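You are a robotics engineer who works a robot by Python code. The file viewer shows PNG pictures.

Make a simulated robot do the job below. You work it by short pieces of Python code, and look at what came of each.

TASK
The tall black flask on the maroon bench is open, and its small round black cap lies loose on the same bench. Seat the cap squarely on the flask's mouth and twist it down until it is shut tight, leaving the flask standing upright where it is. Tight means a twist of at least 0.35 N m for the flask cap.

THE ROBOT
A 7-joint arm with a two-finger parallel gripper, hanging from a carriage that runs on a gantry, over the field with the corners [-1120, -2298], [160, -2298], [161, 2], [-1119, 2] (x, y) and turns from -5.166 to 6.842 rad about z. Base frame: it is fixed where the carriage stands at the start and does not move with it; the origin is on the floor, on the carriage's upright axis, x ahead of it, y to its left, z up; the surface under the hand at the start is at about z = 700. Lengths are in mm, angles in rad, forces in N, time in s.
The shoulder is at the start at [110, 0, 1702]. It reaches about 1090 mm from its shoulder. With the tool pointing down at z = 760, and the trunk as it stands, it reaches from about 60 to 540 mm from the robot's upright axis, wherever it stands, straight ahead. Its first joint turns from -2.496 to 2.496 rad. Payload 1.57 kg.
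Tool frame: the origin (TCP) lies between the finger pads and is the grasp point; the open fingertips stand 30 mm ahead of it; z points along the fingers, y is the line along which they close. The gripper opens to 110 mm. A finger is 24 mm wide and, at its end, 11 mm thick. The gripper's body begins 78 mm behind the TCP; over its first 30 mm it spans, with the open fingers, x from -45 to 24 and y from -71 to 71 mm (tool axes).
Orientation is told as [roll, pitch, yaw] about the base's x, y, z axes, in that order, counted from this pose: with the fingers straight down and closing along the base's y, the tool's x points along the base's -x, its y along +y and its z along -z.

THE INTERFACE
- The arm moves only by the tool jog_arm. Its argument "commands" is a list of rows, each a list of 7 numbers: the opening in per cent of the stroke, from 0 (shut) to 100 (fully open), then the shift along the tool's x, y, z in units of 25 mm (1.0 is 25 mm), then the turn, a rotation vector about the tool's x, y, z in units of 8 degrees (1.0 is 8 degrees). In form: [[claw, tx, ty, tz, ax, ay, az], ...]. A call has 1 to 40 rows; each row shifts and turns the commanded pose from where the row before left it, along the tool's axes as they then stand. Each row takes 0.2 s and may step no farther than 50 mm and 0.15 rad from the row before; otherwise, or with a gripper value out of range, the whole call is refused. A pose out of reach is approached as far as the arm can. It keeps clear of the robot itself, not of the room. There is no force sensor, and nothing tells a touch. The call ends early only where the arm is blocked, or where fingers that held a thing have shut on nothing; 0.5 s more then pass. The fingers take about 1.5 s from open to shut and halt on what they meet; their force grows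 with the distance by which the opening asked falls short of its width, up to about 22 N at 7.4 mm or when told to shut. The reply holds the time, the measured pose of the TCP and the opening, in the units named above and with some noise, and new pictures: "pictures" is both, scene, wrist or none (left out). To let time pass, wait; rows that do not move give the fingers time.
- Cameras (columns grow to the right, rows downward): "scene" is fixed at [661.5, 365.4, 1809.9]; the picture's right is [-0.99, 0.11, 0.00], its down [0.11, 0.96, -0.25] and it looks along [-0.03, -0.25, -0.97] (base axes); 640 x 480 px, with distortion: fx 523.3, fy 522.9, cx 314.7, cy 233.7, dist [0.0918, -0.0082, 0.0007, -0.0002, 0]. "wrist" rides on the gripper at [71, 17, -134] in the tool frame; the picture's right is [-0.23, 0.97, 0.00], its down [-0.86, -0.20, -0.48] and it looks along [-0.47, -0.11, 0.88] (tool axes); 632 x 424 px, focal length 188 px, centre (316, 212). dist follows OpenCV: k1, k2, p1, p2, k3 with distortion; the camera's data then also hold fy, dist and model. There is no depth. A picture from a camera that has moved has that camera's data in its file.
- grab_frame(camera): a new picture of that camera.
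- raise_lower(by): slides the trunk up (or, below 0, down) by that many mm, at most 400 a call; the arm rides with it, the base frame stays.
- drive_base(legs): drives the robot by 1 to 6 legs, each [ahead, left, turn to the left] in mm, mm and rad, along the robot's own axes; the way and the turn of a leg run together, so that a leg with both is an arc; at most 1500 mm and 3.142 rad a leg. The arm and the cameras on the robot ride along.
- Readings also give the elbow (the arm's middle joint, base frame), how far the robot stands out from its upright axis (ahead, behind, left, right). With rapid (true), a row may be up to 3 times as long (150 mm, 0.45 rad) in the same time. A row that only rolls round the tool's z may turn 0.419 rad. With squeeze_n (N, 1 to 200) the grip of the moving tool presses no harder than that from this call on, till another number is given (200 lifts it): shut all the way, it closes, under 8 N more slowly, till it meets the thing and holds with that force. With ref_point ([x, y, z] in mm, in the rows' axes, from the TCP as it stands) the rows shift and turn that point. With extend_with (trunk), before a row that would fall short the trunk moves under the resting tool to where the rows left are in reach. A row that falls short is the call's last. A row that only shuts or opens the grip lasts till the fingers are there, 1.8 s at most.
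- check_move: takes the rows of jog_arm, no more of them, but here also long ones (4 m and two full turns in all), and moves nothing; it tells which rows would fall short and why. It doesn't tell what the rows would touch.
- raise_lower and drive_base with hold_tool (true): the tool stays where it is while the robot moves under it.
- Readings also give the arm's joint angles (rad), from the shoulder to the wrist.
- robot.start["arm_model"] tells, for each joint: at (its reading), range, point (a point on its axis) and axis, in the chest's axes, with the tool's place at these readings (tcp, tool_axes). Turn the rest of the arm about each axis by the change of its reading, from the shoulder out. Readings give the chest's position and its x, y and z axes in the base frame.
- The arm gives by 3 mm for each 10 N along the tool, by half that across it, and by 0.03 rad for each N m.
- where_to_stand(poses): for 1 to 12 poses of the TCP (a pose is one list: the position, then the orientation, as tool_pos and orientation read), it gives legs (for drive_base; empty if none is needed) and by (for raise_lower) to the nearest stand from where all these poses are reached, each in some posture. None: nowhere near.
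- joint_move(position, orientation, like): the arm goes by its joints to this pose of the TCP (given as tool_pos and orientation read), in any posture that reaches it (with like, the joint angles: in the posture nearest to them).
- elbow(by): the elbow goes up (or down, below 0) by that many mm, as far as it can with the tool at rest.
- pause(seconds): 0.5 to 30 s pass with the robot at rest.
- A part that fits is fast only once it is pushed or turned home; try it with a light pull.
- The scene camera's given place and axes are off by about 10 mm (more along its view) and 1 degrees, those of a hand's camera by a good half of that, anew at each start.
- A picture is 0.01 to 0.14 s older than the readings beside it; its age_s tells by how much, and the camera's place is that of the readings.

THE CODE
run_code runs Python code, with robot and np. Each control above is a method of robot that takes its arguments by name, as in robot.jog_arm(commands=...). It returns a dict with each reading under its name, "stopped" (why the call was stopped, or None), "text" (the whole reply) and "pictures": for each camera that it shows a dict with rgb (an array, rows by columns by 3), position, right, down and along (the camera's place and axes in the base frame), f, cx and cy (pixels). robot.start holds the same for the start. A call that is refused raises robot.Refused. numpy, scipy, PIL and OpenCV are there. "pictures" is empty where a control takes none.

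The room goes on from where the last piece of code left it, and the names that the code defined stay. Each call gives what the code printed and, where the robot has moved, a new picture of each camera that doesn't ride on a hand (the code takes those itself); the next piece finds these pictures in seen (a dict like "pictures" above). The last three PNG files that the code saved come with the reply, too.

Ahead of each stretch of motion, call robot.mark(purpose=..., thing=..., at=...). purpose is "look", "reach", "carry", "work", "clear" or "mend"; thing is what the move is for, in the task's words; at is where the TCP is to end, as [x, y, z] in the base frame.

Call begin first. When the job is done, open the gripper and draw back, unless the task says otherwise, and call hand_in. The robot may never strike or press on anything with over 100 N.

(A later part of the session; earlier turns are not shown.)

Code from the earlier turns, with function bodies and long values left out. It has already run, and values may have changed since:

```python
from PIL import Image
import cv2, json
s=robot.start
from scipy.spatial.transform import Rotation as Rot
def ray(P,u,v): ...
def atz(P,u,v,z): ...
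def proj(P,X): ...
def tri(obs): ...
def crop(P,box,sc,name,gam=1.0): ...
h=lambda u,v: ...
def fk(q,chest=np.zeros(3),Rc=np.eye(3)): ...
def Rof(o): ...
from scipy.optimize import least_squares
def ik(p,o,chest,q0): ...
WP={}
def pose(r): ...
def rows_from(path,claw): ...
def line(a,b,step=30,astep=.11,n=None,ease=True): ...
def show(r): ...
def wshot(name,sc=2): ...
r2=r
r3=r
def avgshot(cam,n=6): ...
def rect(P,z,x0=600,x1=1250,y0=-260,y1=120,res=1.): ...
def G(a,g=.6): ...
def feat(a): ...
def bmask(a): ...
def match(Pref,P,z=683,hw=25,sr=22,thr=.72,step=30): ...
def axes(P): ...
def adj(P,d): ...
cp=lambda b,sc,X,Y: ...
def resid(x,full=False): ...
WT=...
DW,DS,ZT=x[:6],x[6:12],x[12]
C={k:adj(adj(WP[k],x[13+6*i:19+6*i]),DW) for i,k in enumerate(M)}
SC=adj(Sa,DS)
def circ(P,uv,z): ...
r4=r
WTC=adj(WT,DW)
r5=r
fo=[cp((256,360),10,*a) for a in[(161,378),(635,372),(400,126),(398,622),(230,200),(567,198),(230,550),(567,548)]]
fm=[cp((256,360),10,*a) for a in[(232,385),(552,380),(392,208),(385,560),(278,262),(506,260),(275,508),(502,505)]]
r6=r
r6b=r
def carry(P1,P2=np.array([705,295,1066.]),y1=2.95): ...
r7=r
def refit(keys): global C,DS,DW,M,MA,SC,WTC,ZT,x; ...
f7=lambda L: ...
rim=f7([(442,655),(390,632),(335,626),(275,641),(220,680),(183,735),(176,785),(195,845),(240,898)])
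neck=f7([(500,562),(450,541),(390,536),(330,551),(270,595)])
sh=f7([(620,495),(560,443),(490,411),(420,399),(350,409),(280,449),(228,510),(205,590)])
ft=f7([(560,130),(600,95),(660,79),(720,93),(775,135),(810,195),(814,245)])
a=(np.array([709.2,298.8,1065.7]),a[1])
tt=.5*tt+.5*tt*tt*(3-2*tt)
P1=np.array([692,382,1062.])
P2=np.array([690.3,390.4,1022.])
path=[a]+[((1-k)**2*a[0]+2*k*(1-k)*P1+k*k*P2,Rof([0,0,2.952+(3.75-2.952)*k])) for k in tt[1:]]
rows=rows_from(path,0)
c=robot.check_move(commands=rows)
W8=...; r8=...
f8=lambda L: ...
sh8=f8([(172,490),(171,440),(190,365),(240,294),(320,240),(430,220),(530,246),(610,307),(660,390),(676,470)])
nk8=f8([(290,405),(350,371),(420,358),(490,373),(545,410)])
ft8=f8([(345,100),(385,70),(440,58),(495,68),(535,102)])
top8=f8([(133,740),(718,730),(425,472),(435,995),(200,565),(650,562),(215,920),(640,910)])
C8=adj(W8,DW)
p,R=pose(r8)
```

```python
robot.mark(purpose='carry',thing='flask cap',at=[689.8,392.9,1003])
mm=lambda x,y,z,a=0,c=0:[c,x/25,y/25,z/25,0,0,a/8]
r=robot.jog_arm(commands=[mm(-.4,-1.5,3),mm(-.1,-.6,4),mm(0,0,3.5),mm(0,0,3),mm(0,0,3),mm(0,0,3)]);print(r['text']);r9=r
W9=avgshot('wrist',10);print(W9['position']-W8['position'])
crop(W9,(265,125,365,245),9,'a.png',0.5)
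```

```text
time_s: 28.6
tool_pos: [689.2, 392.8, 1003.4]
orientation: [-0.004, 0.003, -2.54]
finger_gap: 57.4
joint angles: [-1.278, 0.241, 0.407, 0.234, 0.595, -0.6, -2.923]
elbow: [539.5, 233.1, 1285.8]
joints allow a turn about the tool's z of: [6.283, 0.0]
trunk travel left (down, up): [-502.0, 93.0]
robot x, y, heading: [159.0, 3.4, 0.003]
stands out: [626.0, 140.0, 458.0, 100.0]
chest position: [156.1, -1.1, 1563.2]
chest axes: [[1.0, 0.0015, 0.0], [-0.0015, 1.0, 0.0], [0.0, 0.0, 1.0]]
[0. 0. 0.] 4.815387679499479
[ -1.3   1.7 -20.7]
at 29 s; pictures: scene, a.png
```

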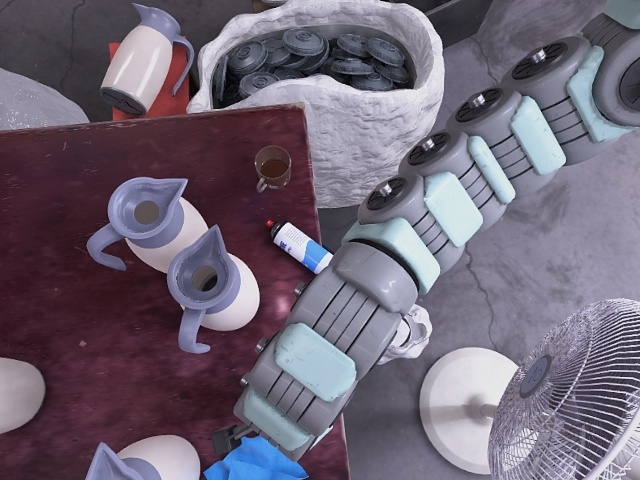

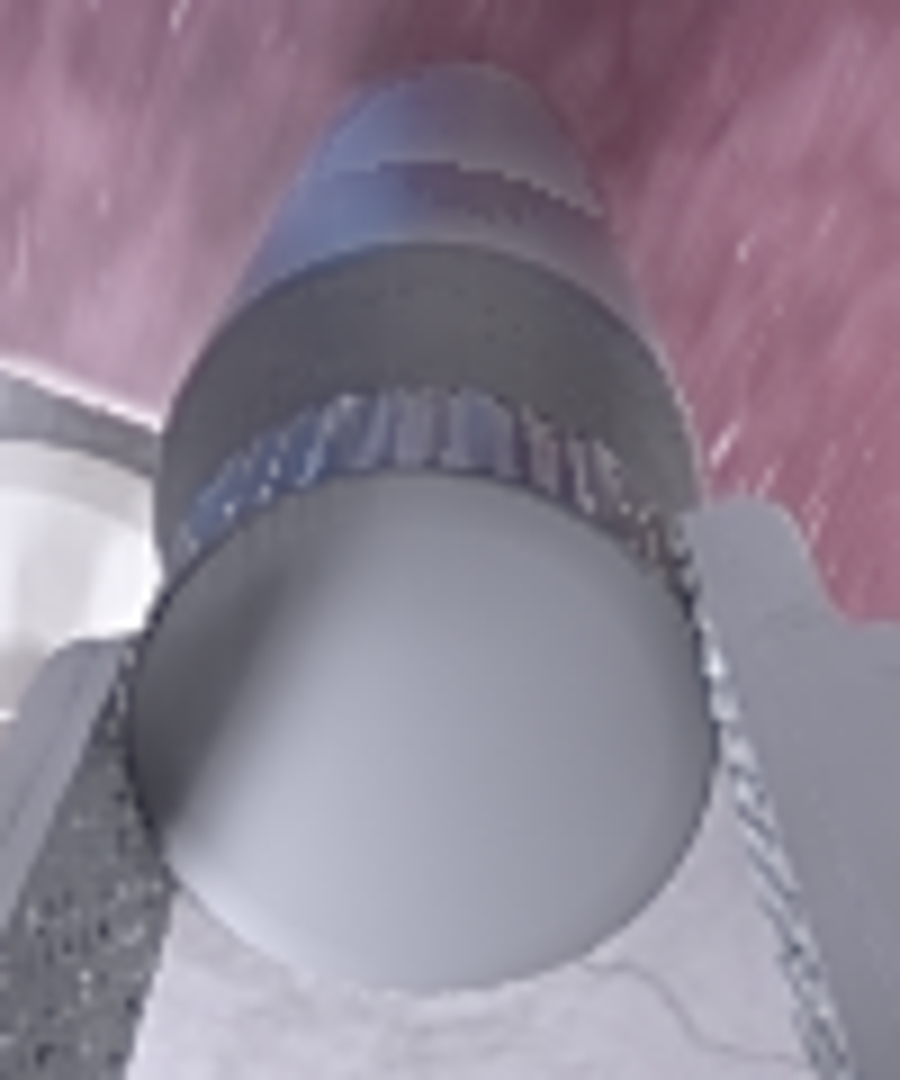

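```python
sh9=f8([(156,530),(157,470),(180,392),(235,320),(320,265),(435,243),(540,268),(625,332),(680,420),(699,500)])
for z in(73,75,77):print('sh',z,circ(WTC,sh9,z))
robot.mark(purpose='carry',thing='flask cap',at=[689.8,392.9,994])
r=robot.jog_arm(commands=[mm(0,0,3),mm(0,0,2),mm(0,0,2),mm(0,0,2)]);print(r['text']);r10=r
W10=avgshot('wrist',10);print(W10['position']-W9['position'])
crop(W10,(265,125,365,245),9,'a.png',0.5)
```

```text
sh 73 (array([ 1.419, -0.681, 35.16 ]), 0.16)
sh 75 (array([ 0.738, -0.898, 35.495]), 0.16)
sh 77 (array([ 0.058, -1.116, 35.83 ]), 0.16)
time_s: 29.8
tool_pos: [690.0, 391.7, 993.5]
orientation: [-0.004, 0.003, -2.54]
finger_gap: 57.4
joint angles: [-1.279, 0.241, 0.401, 0.227, 0.583, -0.59, -2.932]
elbow: [539.8, 230.6, 1280.2]
joints allow a turn about the tool's z of: [6.283, 0.0]
trunk travel left (down, up): [-502.0, 93.0]
robot x, y, heading: [159.0, 3.4, 0.003]
stands out: [626.0, 140.0, 458.0, 100.0]
chest position: [156.1, -1.1, 1563.2]
chest axes: [[1.0, 0.0015, 0.0], [-0.0015, 1.0, 0.0], [0.0, 0.0, 1.0]]
[0. 0. 0.] 4.583341002445546
[ 0.  -0.3 -7.7]
at 30 s; pictures: scene, a.png
```

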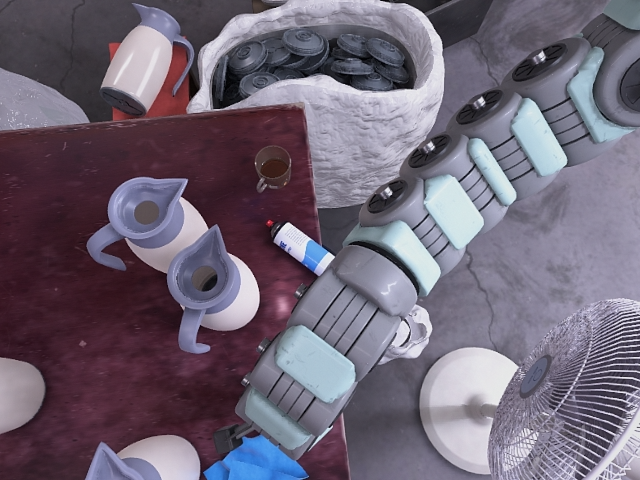

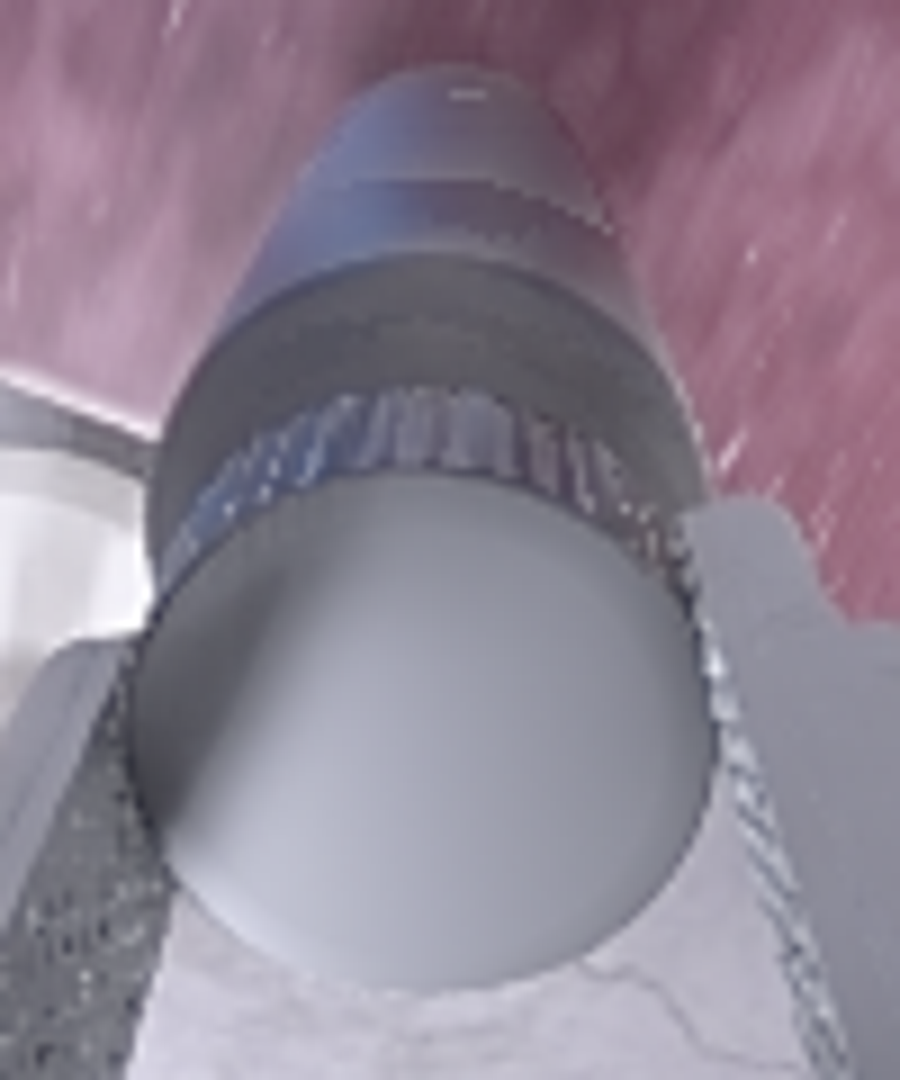

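```python
robot.mark(purpose='carry',thing='flask cap',at=[689.8,392.5,989])
r=robot.jog_arm(commands=[mm(0,-.3,2),mm(0,-.2,1.5),mm(0,0,1.5)]);print(r['text']);r11=r
W11=avgshot('wrist',10);print(W11['position']-W10['position'])
crop(W11,(265,125,365,245),9,'a.png',0.5)
def gray(P): return np.clip(P['rgb'],0,255).mean(2).astype(np.float32)
def shift(A,B,box):
    x0,y0,x1,y1=box;wm=np.array([[1,0,x0],[0,1,y0]],np.float32)
    cc,wm=cv2.findTransformECC(gray(A)[y0:y1,x0:x1],gray(B),wm,cv2.MOTION_TRANSLATION,(3,100,1e-6),None,3);return wm[:,2]-[x0,y0],round(cc,3)
for A,B in((W9,W10),(W10,W11)):print('jug',shift(A,B,(490,100,600,205)),'cap',shift(A,B,(285,168,340,190)),shift(A,B,(290,222,340,240)))
```

```text
time_s: 30.6
tool_pos: [688.7, 391.3, 988.9]
orientation: [0.003, 0.006, -2.537]
finger_gap: 57.4
joint angles: [-1.281, 0.239, 0.398, 0.227, 0.578, -0.586, -2.93]
elbow: [536.6, 232.1, 1277.7]
joints allow a turn about the tool's z of: [6.283, 0.0]
trunk travel left (down, up): [-502.0, 93.0]
robot x, y, heading: [159.0, 3.4, 0.003]
stands out: [624.0, 140.0, 458.0, 100.0]
chest position: [156.0, -1.1, 1563.2]
chest axes: [[1.0, 0.0015, -0.0001], [-0.0015, 1.0, 0.0], [0.0001, 0.0, 1.0]]
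[0. 0. 0.] 5.523264297480576
[-1.9  0.3 -5.3]
jug (array([9.809, 3.221]), 0.968) cap (array([0.03 , 0.179]), 0.99) (array([-0.132,  0.148]), 0.995)
jug (array([5.507, 1.141]), 0.983) cap (array([ 0.   , -0.002]), 0.994) (array([-0.25 ,  0.267]), 0.992)
at 31 s; pictures: scene, a.png
```

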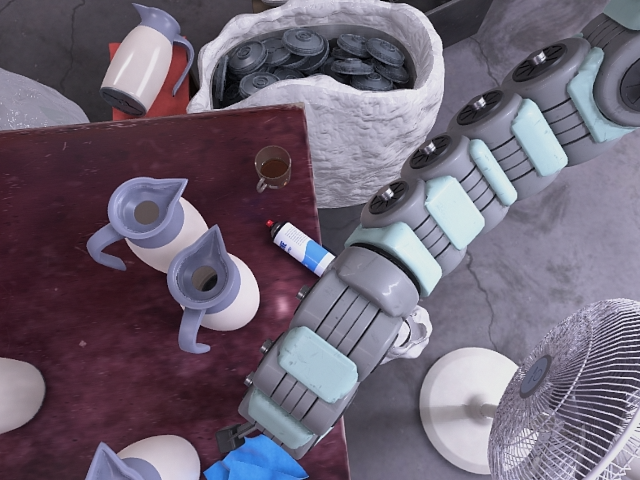

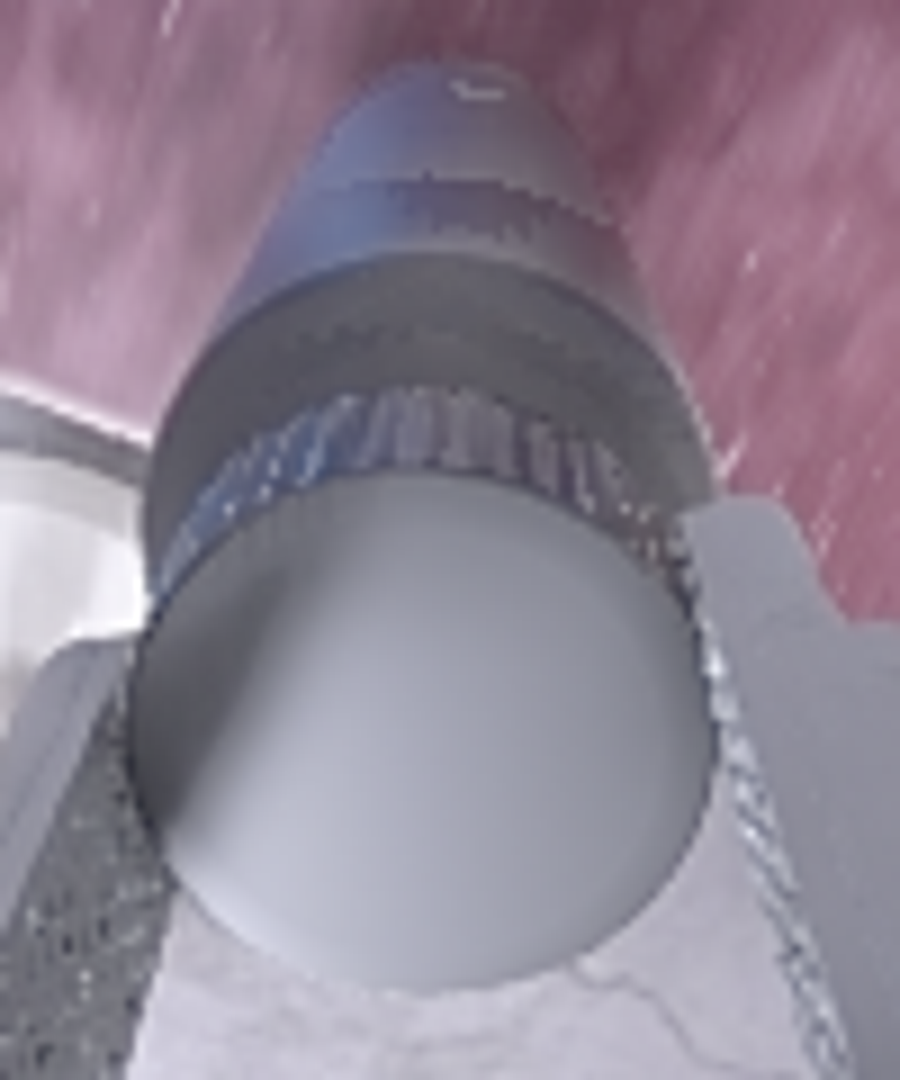

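```python
MASK=np.full((424,632),255,np.uint8)
cv2.fillPoly(MASK,[np.array([(50,424),(135,315),(170,270),(215,262),(265,185),(280,125),(345,125),(365,180),(400,232),(440,228),(480,275),(585,390),(570,424)])],0)
def g8(P): return (255*(gray(P)/255)**.7).astype(np.uint8)
def track(Ps):
    p0=cv2.goodFeaturesToTrack(g8(Ps[0]),600,.005,6,mask=MASK,blockSize=5);T=[p0];ok=np.ones(len(p0),bool)
    for A,B in zip(Ps[:-1],Ps[1:]):
        kw=dict(winSize=(13,13),maxLevel=3,criteria=(3,50,.001))
        p1,st,_=cv2.calcOpticalFlowPyrLK(g8(A),g8(B),T[-1],None,**kw);pb,sb,_=cv2.calcOpticalFlowPyrLK(g8(B),g8(A),p1,None,**kw)
        ok&=(st[:,0]>0)&(sb[:,0]>0)&(np.linalg.norm(pb-T[-1],axis=2)[:,0]<.15);T.append(p1)
    return np.array(T)[:,ok,0]
def vo(Ps,zs,fix):
    T=track(Ps);n,m=T.shape[:2];A=axes(WTC);c=WTC['position']
    d=np.array([ray(WTC,u,v)[1] for u,v in T[0]])
    def res(x):
        X=c+d/x[6*(n-1):,None]*1000;o=[]
        for i in range(1,n):
            e=x[6*i-6:6*i];o.append((proj(WTC,(X-e[:3])@Rot.from_rotvec(e[3:]/1000).as_matrix())-T[i]).ravel()/.12)
        o.append([(x[6*fix-4]-zs[fix])*30]);o.append((x[6*(n-1):]-2)/5);return np.concatenate(o)
    x0=np.r_[np.array([[0,0,z,0,0,0] for z in zs[1:]]).ravel(),np.full(m,1.5)]
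    s1=least_squares(res,x0,max_nfev=5);s1=least_squares(res,s1.x,loss='soft_l1',max_nfev=25)
    print(m,np.median(abs(s1.fun)));return s1.x[:6*(n-1)].reshape(-1,6)
print(vo([W8,W9,W10,W11],[0,19.5,28.5,33.5],1))
```

```text
323 0.6231446693035991
[[-0.646 -1.692 19.5   -0.157 -1.396  2.347]
 [-0.75  -2.222 27.818  0.032 -0.682  2.066]
 [-1.708 -2.836 32.952 -4.623  2.909  0.348]]
at 31 s; pictures: none, as the robot has not moved
```

```python
robot.mark(purpose='work',thing='flask cap',at=[689.5,392,986])
r=robot.jog_arm(commands=[mm(0.3,0,2),mm(0.2,0,2)]);print(r['text']);r12=r
W12=avgshot('wrist',10);print(W12['position']-W11['position'])
crop(W12,(265,125,365,245),9,'a.png',0.5)
print('cap',shift(W11,W12,(285,168,340,190)),shift(W11,W12,(290,222,340,240)))
print(vo([W8,W9,W10,W11,W12],[0,19.5,28.5,33.5,37.5],1))
```

```text
time_s: 31.5
tool_pos: [690.4, 394.2, 989.0]
orientation: [0.003, -0.004, -2.537]
finger_gap: 57.4
joint angles: [-1.285, 0.248, 0.394, 0.216, 0.555, -0.583, -2.948]
elbow: [539.8, 239.0, 1280.8]
joints allow a turn about the tool's z of: [6.283, 0.0]
trunk travel left (down, up): [-502.0, 93.0]
robot x, y, heading: [159.0, 3.4, 0.003]
stands out: [626.0, 140.0, 461.0, 100.0]
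chest position: [156.3, -1.0, 1563.3]
chest axes: [[1.0, 0.0014, 0.0004], [-0.0014, 1.0, 0.0001], [-0.0004, -0.0001, 1.0]]
[0. 0. 0.] 7.450803600282194
[2.4 4.3 0.7]
cap (array([0.018, 0.103]), 0.988) (array([ 0.229, -0.254]), 0.993)
313 0.6713218192449707
[[-0.68  -1.633 19.5   -0.005 -1.332  2.35 ]
 [-0.812 -2.133 27.813  0.24  -0.568  2.055]
 [-1.825 -2.731 32.968 -4.386  3.105  0.362]
 [ 0.764 -3.102 33.013 -5.45  -4.316  0.611]]
at 31 s; pictures: scene, a.png
```

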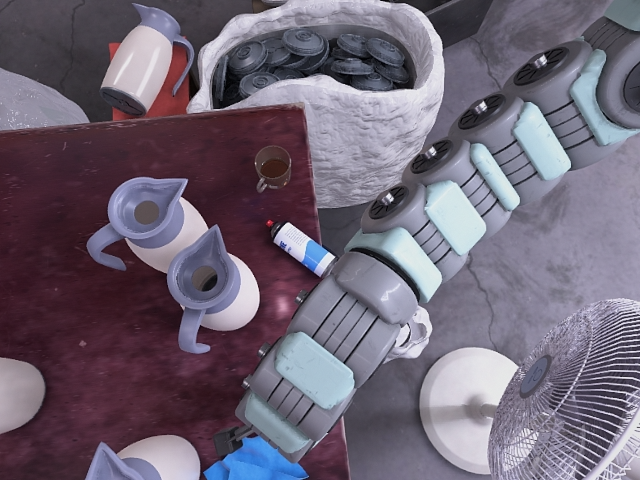

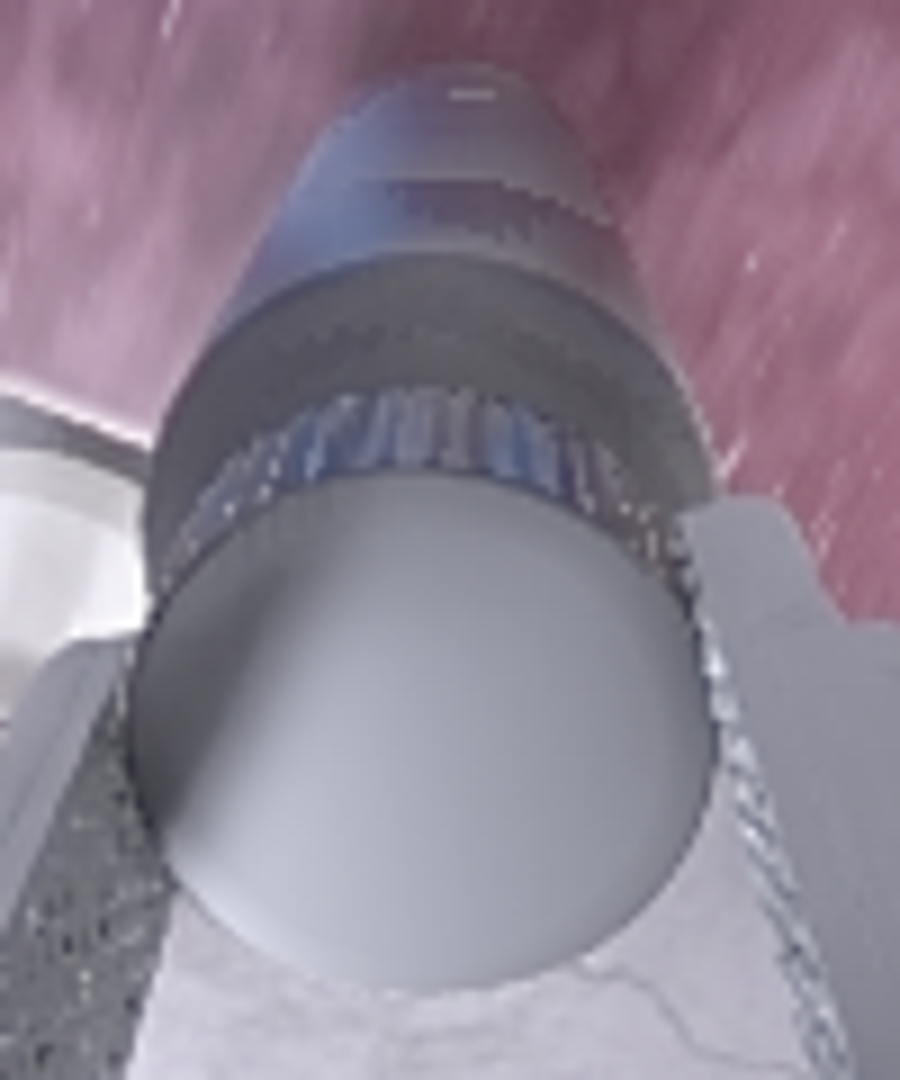

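```python
robot.mark(purpose='work',thing='flask cap',at=[690,393,987])
YAW0=-2.537;TURN=0;DOWN=0;TW=[]
def twist(rows):
    global r,TURN,DOWN
    r=robot.jog_arm(commands=rows)
    TURN+=sum(x[6] for x in rows)*8;DOWN+=sum(x[3] for x in rows)*25
    lag=(r['orientation'][2]-(YAW0-np.radians(TURN))+np.pi)%(2*np.pi)-np.pi
    P=avgshot('wrist',10);TW.append((TURN,DOWN,r,P))
    R=axes(P)@np.linalg.inv(axes(WT));tcp=P['position']-R@WT['position']
    print(r['text']);print('TURN',TURN,'DOWN',DOWN,'lag',round(lag,4),'tcp by cam',tcp)
    crop(P,(265,125,365,245),9,'a.png',0.5)
R=axes(W12)@np.linalg.inv(axes(WT));print(W12['position']-R@WT['position'])
twist([mm(-.5,0,0,6),mm(0,0,.1,12)]+[mm(0,0,.15,17)]*6)
```

```text
[692.456 395.016 988.331]
[0. 0. 0.] 3.776586887411761
time_s: 33.7
tool_pos: [690.3, 394.0, 987.9]
orientation: [-0.008, -0.003, 1.656]
finger_gap: 57.4
joint angles: [-1.618, 0.407, 0.543, -0.04, 0.325, -0.417, -1.201]
elbow: [513.5, 308.0, 1361.7]
joints allow a turn about the tool's z of: [4.189, -2.094]
trunk travel left (down, up): [-502.0, 93.0]
robot x, y, heading: [159.0, 3.4, 0.003]
stands out: [599.0, 140.0, 453.0, 100.0]
chest position: [155.1, 1.4, 1562.9]
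chest axes: [[1.0, 0.0013, 0.0007], [-0.0013, 1.0, 0.0001], [-0.0007, -0.0001, 1.0]]
TURN 120.0 DOWN 1.0 lag 0.0042 tcp by cam [692.396 394.346 986.234]
at 34 s; pictures: scene, a.png
```

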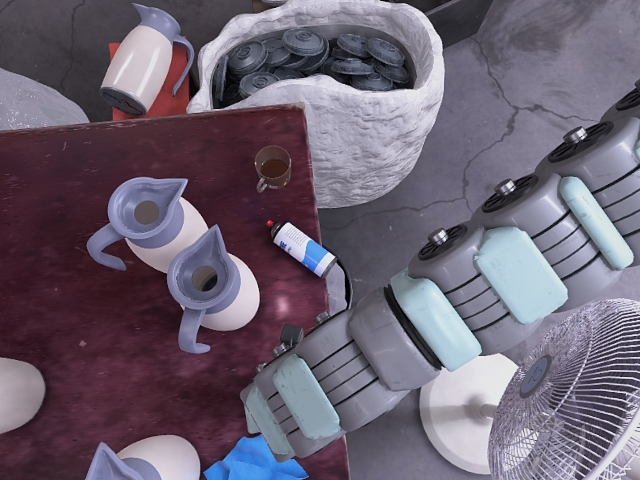

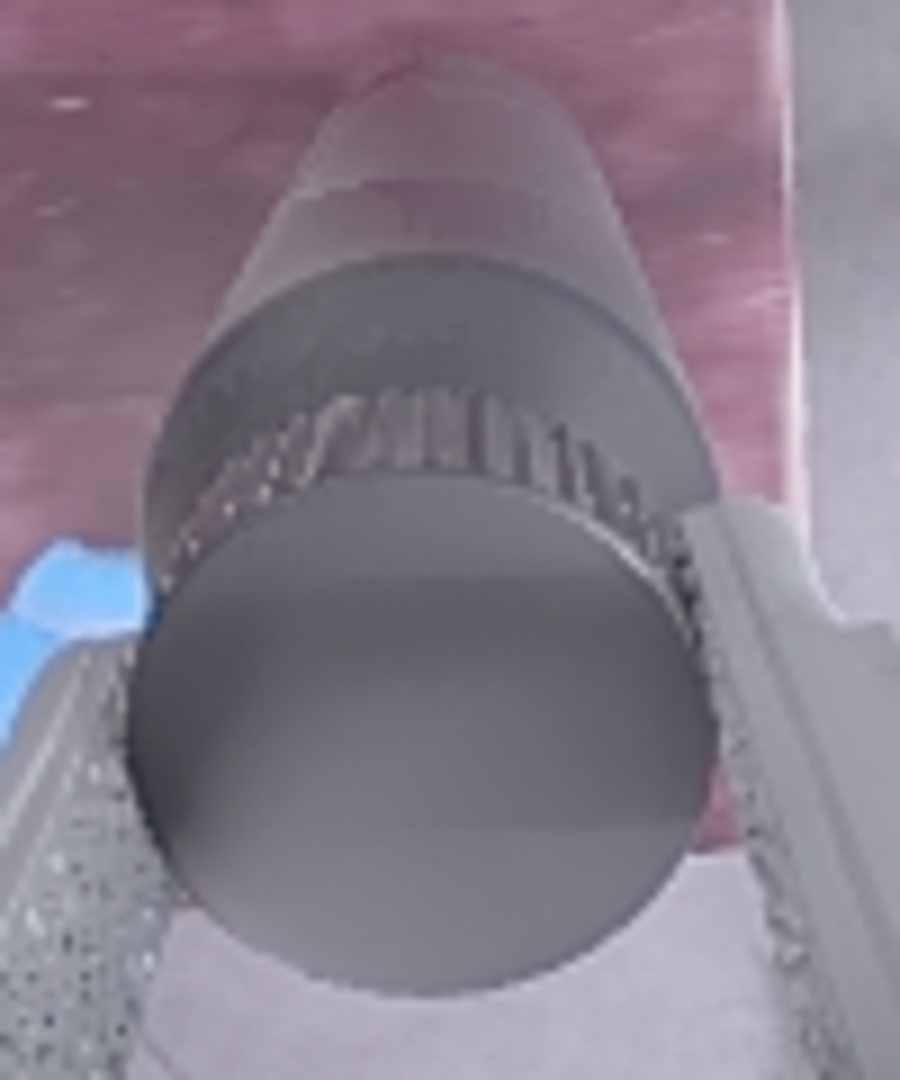

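```python
from scipy.ndimage import map_coordinates,gaussian_filter
def edgefit(P,cam,c0,z,rad,a0,a1,sr=2.,fixr=False):
    im=np.log(P['rgb']+15.);ang=np.linspace(a0,a1,50);pts=[]
    ring=lambda rr:proj(cam,np.c_[c0[0]+rr*np.cos(ang),c0[1]+rr*np.sin(ang),np.full(50,z)])
    uv=ring(rad);tn=np.gradient(uv,axis=0);nr=np.c_[tn[:,1],-tn[:,0]];nr/=np.linalg.norm(nr,axis=1)[:,None]
    ss=np.arange(-sr,sr+.01,.05)
    for p_,n_ in zip(uv,nr):
        q=p_+ss[:,None]*n_;v=np.array([map_coordinates(im[...,k],[q[:,1],q[:,0]],order=1) for k in range(3)])
        g=gaussian_filter(np.linalg.norm(np.gradient(v,axis=1),axis=0),8);pts.append(q[np.argmax(g)])
    X=np.array([atz(cam,u,v,z)[:2] for u,v in pts])
    f=lambda c:np.r_[np.linalg.norm(X-c[:2],axis=1)-c[2],(c[2]-rad)*(100 if fixr else 0)]
    o=least_squares(f,np.r_[c0,rad],loss='soft_l1',f_scale=.3);return o.x,round(float(np.median(abs(o.fun))),2)
def plumb(P):
    R=axes(P)@np.linalg.inv(axes(WT));tcp=P['position']-R@WT['position'];a=np.arctan2(R[1,0],R[0,0])-.28
    cam=adj(P,DW);print('foot',edgefit(P,cam,[692.5,392.5],ZT,34.5,a-1.1,a+1.1,fixr=True),'shoulder',edgefit(P,cam,[692.3,392.5],926,35.6,a-1.2,a+1.2),'in hand',edgefit(P,WTC,[0,0],tcp[2]-926,35.6,.28-1.2,.28+1.2)[0])
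for P in(W8,W9,W10,W11,W12,TW[0][3]):plumb(P)
```

```text
foot (array([692.24 , 391.953,  34.5  ]), 0.73) shoulder (array([692.137, 391.239,  35.747]), 0.16) in hand [ 0.059 -2.414 35.76 ]
foot (array([692.596, 390.594,  34.5  ]), 0.47) shoulder (array([692.166, 392.598,  35.616]), 0.11) in hand [ 1.225 -0.666 35.525]
foot (array([693.336, 392.124,  34.5  ]), 0.23) shoulder (array([692.604, 391.897,  35.692]), 0.16) in hand [ 1.391 -0.225 35.421]
foot (array([694.964, 391.6  ,  34.5  ]), 0.83) shoulder (array([693.312, 392.006,  35.605]), 0.11) in hand [ 2.031  0.314 35.723]
foot (array([693.964, 393.388,  34.5  ]), 0.95) shoulder (array([694.081, 394.383,  35.259]), 0.28) in hand [ 2.087  0.349 35.666]
foot (array([693.587, 391.713,  34.5  ]), 0.42) shoulder (array([692.327, 391.95 ,  35.357]), 0.11) in hand [ 1.756  0.437 35.905]
at 34 s; pictures: none, as the robot has not moved
```

```python
robot.mark(purpose='work',thing='flask cap',at=[690,393,986])
rows=[mm(0,0,.1,10)]+[mm(0,0,.25,20)]*5+[mm(0,0,.15,10)]
print(robot.check_move(commands=rows)['text'])
twist(rows);plumb(TW[-1][3])
```

```text
every row is in reach
[0. 0. 0.] 6.228129414493337
time_s: 35.5
tool_pos: [688.5, 393.2, 987.1]
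orientation: [-0.004, 0.0, -0.439]
finger_gap: 57.4
joint angles: [-1.548, 0.457, 0.518, -0.086, 0.188, -0.379, 0.881]
elbow: [523.9, 315.8, 1381.1]
joints allow a turn about the tool's z of: [2.094, -4.189]
trunk travel left (down, up): [-502.0, 93.0]
robot x, y, heading: [159.0, 3.5, 0.003]
stands out: [599.0, 140.0, 461.0, 100.0]
chest position: [155.0, 0.2, 1561.8]
chest axes: [[1.0, 0.0016, 0.0004], [-0.0016, 1.0, 0.0004], [-0.0004, -0.0004, 1.0]]
TURN 240.0 DOWN 2.5 lag 0.0036 tcp by cam [689.632 391.929 985.152]
foot (array([689.101, 392.807,  34.5  ]), 1.08) shoulder (array([690.205, 392.988,  35.616]), 0.15) in hand [ 2.045  0.598 35.584]
at 35 s; pictures: scene, a.png
```

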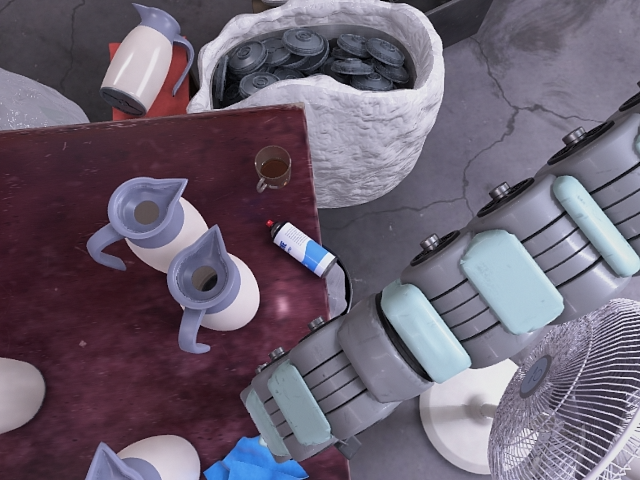

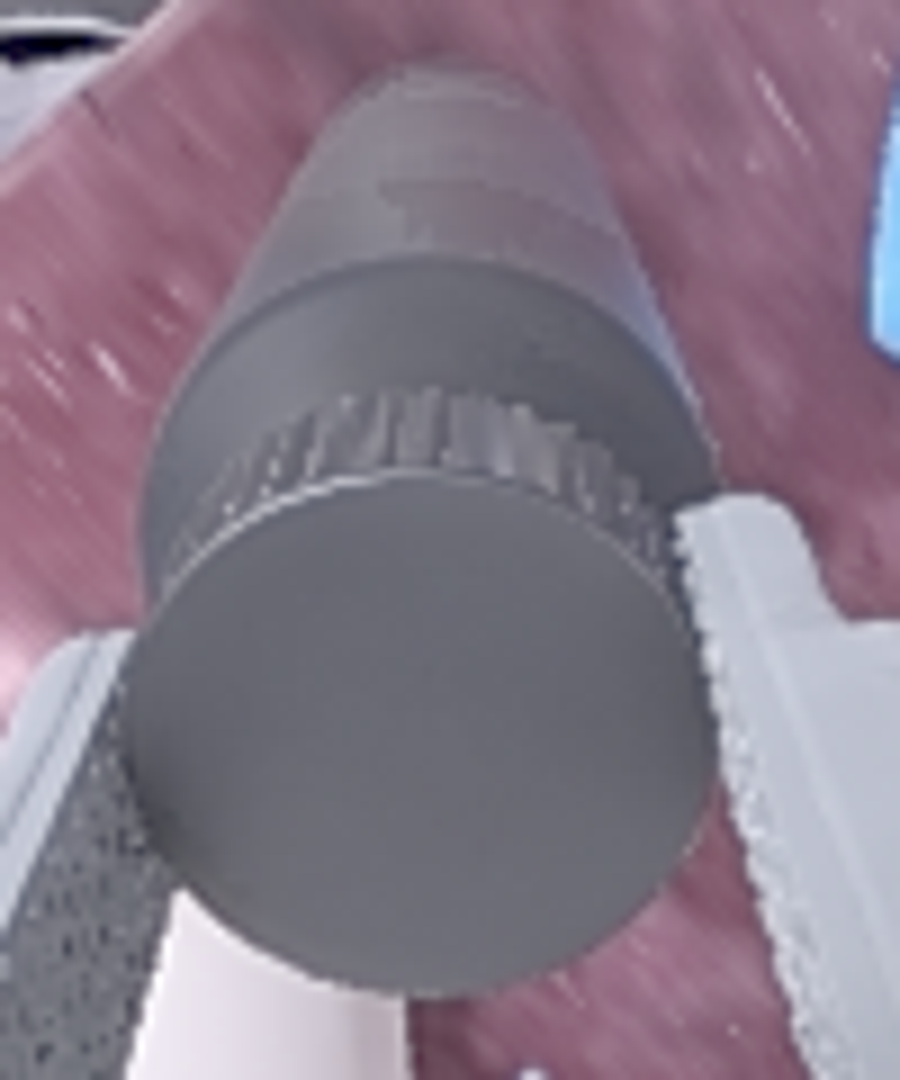

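```python
robot.mark(purpose='work',thing='flask cap',at=[690,393,986])
def lagnow(): return (r['orientation'][2]-(YAW0-np.radians(TURN))+np.pi)%(2*np.pi)-np.pi
twist([mm(0,0,.7,10),mm(0,0,.7,15),mm(0,0,.6,15),mm(0,0,.4,10)]);plumb(TW[-1][3])
if lagnow()<.008 and not r['stopped']:
    twist([mm(0,0,.1,10)]*3);plumb(TW[-1][3])
```

```text
[0. 0. 0.] 5.605206527636181
time_s: 36.7
tool_pos: [688.4, 394.8, 986.7]
orientation: [-0.001, 0.0, -1.308]
finger_gap: 57.4
joint angles: [-1.536, 0.461, 0.511, -0.091, 0.176, -0.372, 1.751]
elbow: [526.9, 315.6, 1382.6]
joints allow a turn about the tool's z of: [1.222, -5.061]
trunk travel left (down, up): [-502.0, 93.0]
robot x, y, heading: [159.0, 3.5, 0.003]
stands out: [599.0, 140.0, 490.0, 100.0]
chest position: [155.2, 0.4, 1561.9]
chest axes: [[1.0, 0.0016, 0.0007], [-0.0016, 1.0, 0.0006], [-0.0007, -0.0006, 1.0]]
TURN 290.0 DOWN 4.9 lag 0.0073 tcp by cam [691.224 395.2   985.137]
foot (array([693.951, 396.274,  34.5  ]), 0.65) shoulder (array([692.178, 392.834,  37.19 ]), 0.22) in hand [ 0.762  0.561 36.736]
[0. 0. 0.] 5.557211883829718
time_s: 37.6
tool_pos: [690.8, 394.2, 986.8]
orientation: [0.0, -0.003, -1.831]
finger_gap: 57.4
joint angles: [-1.532, 0.463, 0.51, -0.093, 0.171, -0.37, 2.274]
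elbow: [526.4, 314.3, 1383.0]
joints allow a turn about the tool's z of: [0.698, -5.585]
trunk travel left (down, up): [-502.0, 93.0]
robot x, y, heading: [159.0, 3.4, 0.003]
stands out: [599.0, 140.0, 482.0, 100.0]
chest position: [155.3, 0.2, 1561.9]
chest axes: [[1.0, 0.0013, 0.0007], [-0.0013, 1.0, 0.0005], [-0.0007, -0.0005, 1.0]]
TURN 320.0 DOWN 5.2 lag 0.0079 tcp by cam [691.042 393.999 984.122]
foot (array([693.187, 396.364,  34.5  ]), 0.46) shoulder (array([692.56 , 394.815,  35.427]), 0.31) in hand [ 1.656  0.392 36.012]
at 38 s; pictures: scene, a.png
```

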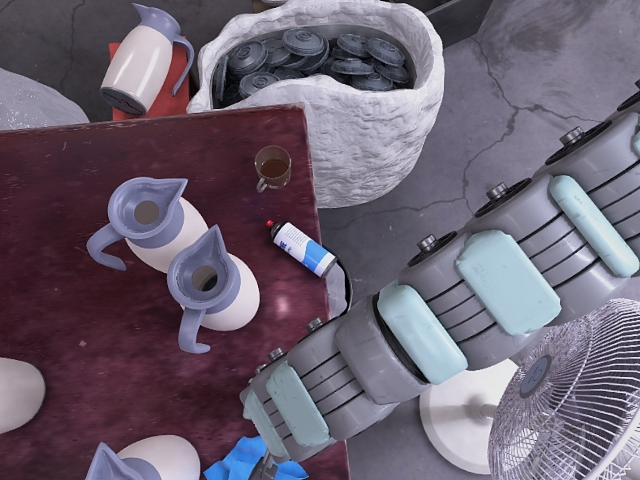

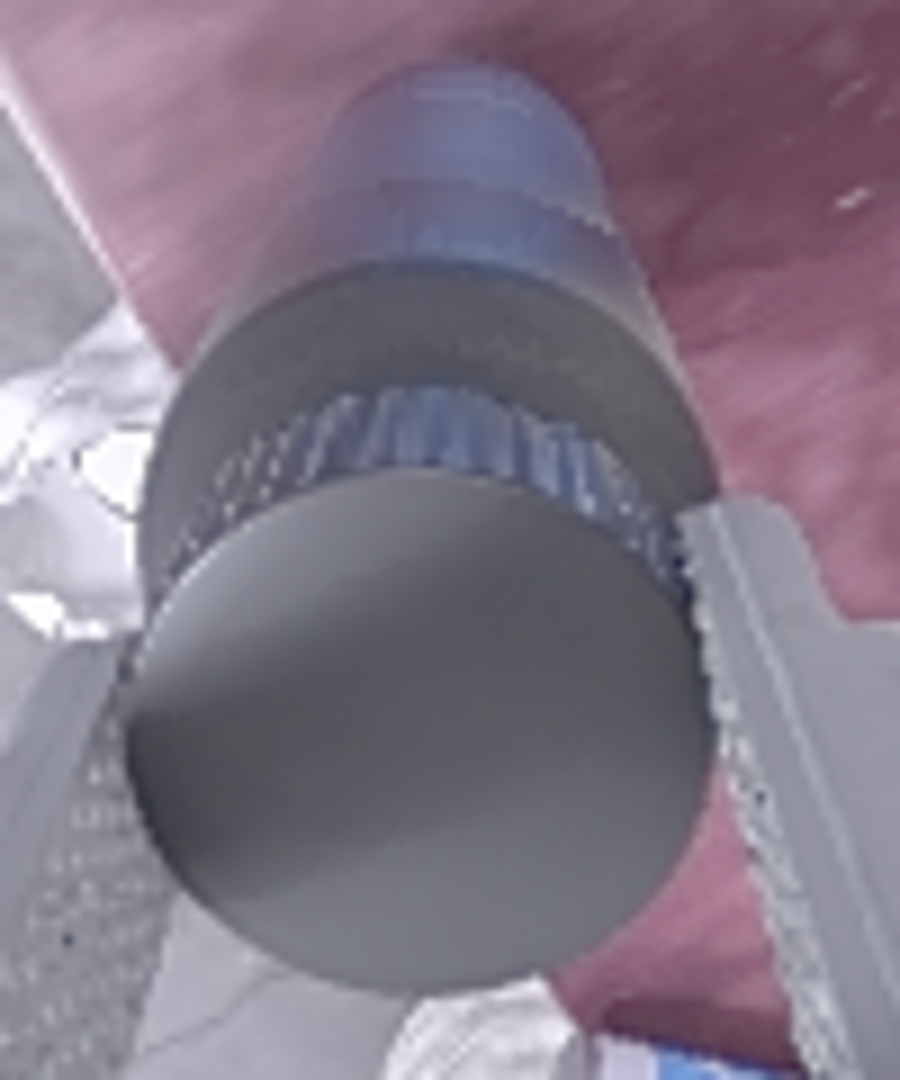

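```python
Ps=[W12]+[t_[3] for t_ in TW]
def enh(P,box=(280,126,346,180),sc=7):
    g=gray(P);hp=g-cv2.GaussianBlur(g,(0,0),2.5)
    return np.array(Image.fromarray(np.clip(128+hp*14,0,255).astype(np.uint8)).crop(box).resize(((box[2]-box[0])*sc,(box[3]-box[1])*sc),Image.BICUBIC))
E=[enh(P) for P in [W11]+Ps]
Image.fromarray(np.vstack([np.hstack(E[:3]),np.hstack(E[3:6])])).save('a.png')
def benchpose(P):
    cam=adj(P,DW);m=match(SC,cam,z=ZT,sr=10,step=15,thr=.7)
    X=np.array([atz(SC,*a,ZT) for a,b in m.values()]);uv=np.array([b for a,b in m.values()])
    o=least_squares(lambda e:np.r_[(proj(adj(cam,e),X)-uv).ravel()/.4,e/np.r_[[1.5]*3,[.001]*3]],np.zeros(6),loss='soft_l1',x_scale='jac')
    return adj(cam,o.x),len(m)
for P in [W8,W10]+Ps:
    cam,n=benchpose(P);R=axes(cam)@np.linalg.inv(axes(WTC));a=np.arctan2(R[1,0],R[0,0])-.28
    print(n,cam['position']-R@WTC['position'],'foot',edgefit(P,cam,[692.5,393],ZT,34.5,a-1.1,a+1.1,fixr=True))
crop(Ps[-1],(0,0,632,424),2,'b.png',0.8)
```

```text
121 [ 693.835  390.234 1022.639] foot (array([692.84 , 392.784,  34.5  ]), 0.89)
113 [692.17  391.179 994.508] foot (array([693.695, 392.27 ,  34.5  ]), 0.3)
112 [692.874 392.253 989.312] foot (array([694.883, 390.067,  34.5  ]), 1.02)
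243 [692.051 392.909 987.302] foot (array([693.46 , 389.274,  34.5  ]), 0.56)
13 [690.207 392.805 985.698] foot (array([689.902, 394.   ,  34.5  ]), 1.21)
303 [691.31  394.085 985.778] foot (array([692.09 , 397.009,  34.5  ]), 0.35)
400 [692.159 393.335 985.893] foot (array([693.78 , 396.047,  34.5  ]), 0.7)
at 38 s; pictures: a.png, b.png
```

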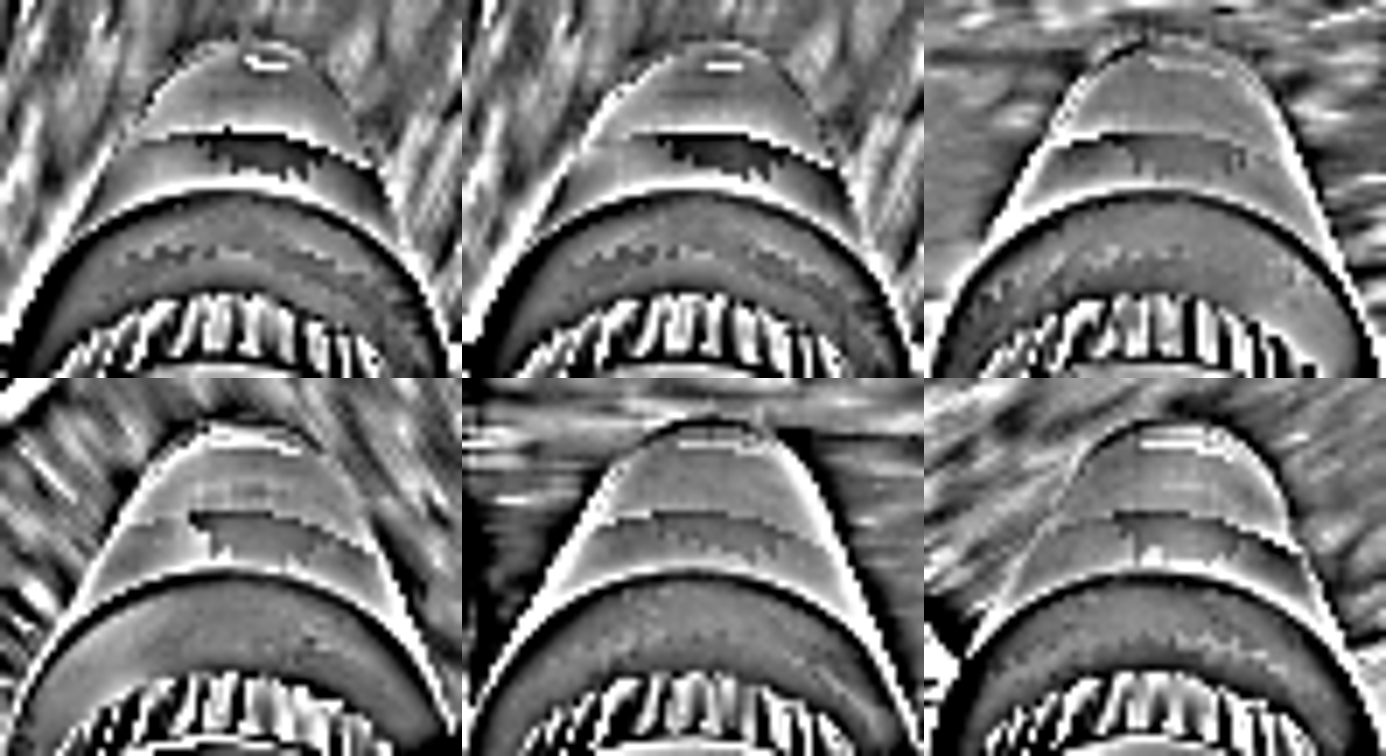

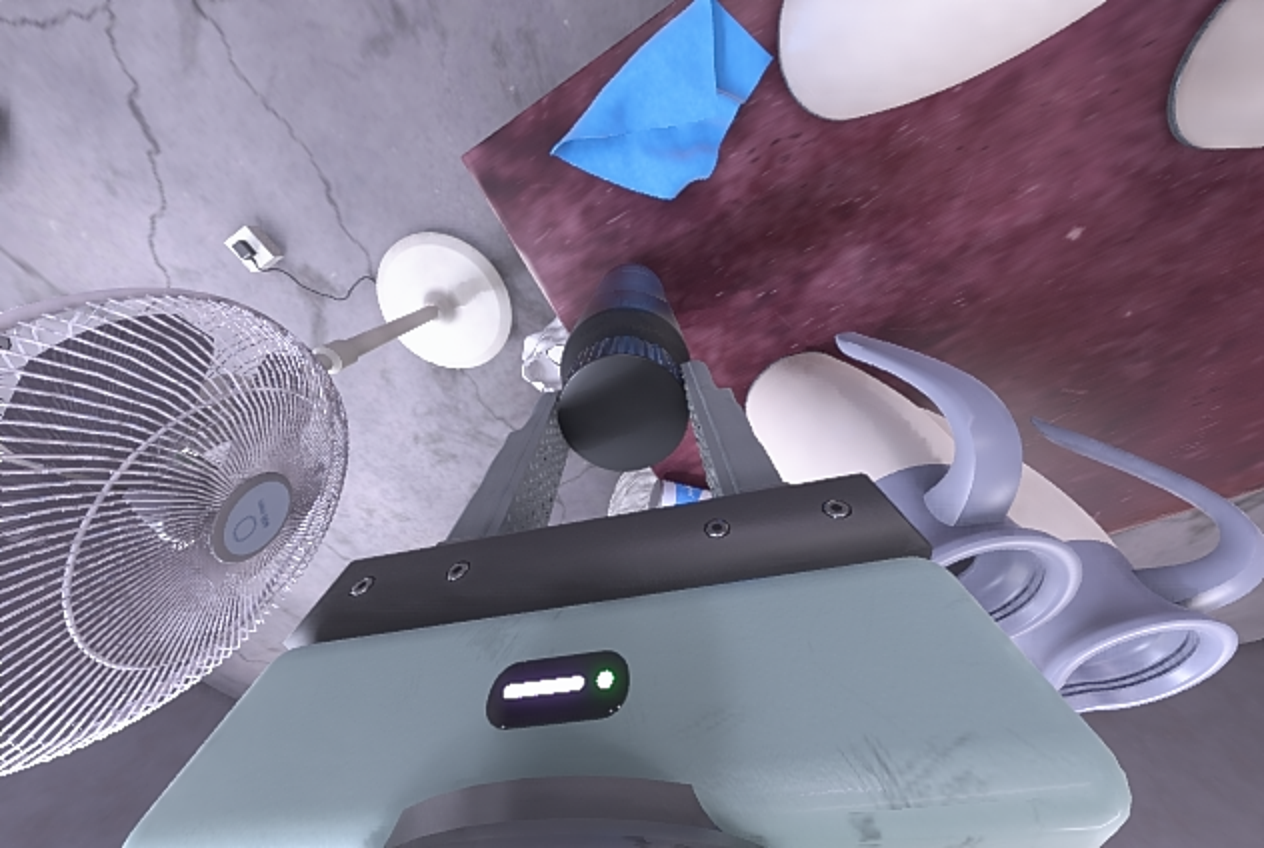

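```python
robot.mark(purpose='work',thing='flask cap',at=[690,393,986])
rows=[mm(0,0,.15,9)]*4
print(robot.check_move(commands=rows)['text'])
twist(rows);plumb(TW[-1][3])
cam,n=benchpose(TW[-1][3]);R=axes(cam)@np.linalg.inv(axes(WTC));print(n,cam['position']-R@WTC['position'])
print(vo([W8,W9,W10,W11,W12,TW[-1][3]],[0,19.5,28,33,33,36],1))
```

```text
every row is in reach
[0. 0. 0.] 6.713671474440306
time_s: 38.8
tool_pos: [691.3, 394.7, 985.7]
orientation: [0.0, 0.003, -2.461]
finger_gap: 57.4
joint angles: [-1.527, 0.464, 0.51, -0.094, 0.173, -0.368, 2.899]
elbow: [531.2, 318.1, 1382.2]
joints allow a turn about the tool's z of: [0.0, -6.283]
trunk travel left (down, up): [-502.0, 93.0]
robot x, y, heading: [159.0, 3.4, 0.003]
stands out: [625.0, 140.0, 453.0, 100.0]
chest position: [155.5, 0.4, 1561.9]
chest axes: [[1.0, 0.0014, 0.001], [-0.0014, 1.0, 0.0006], [-0.001, -0.0006, 1.0]]
TURN 356.0 DOWN 5.8 lag 0.0062 tcp by cam [692.38  393.085 984.747]
foot (array([694.38 , 394.791,  34.5  ]), 1.42) shoulder (array([693.515, 393.653,  36.102]), 0.18) in hand [ 2.028  0.477 35.658]
111 [693.005 393.407 985.904]
239 0.798156156741096
[[ -0.764  -1.521  19.5     0.263  -1.107   2.302]
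 [ -0.871  -1.975  27.78    0.64   -0.423   2.078]
 [ -1.875  -2.515  32.931  -3.86    3.168   0.45 ]
 [  0.738  -2.872  33.024  -4.885  -4.303   0.707]
 [  1.712  -3.395  35.949   0.651  -0.482 -77.357]]
at 39 s; pictures: scene, a.png
```

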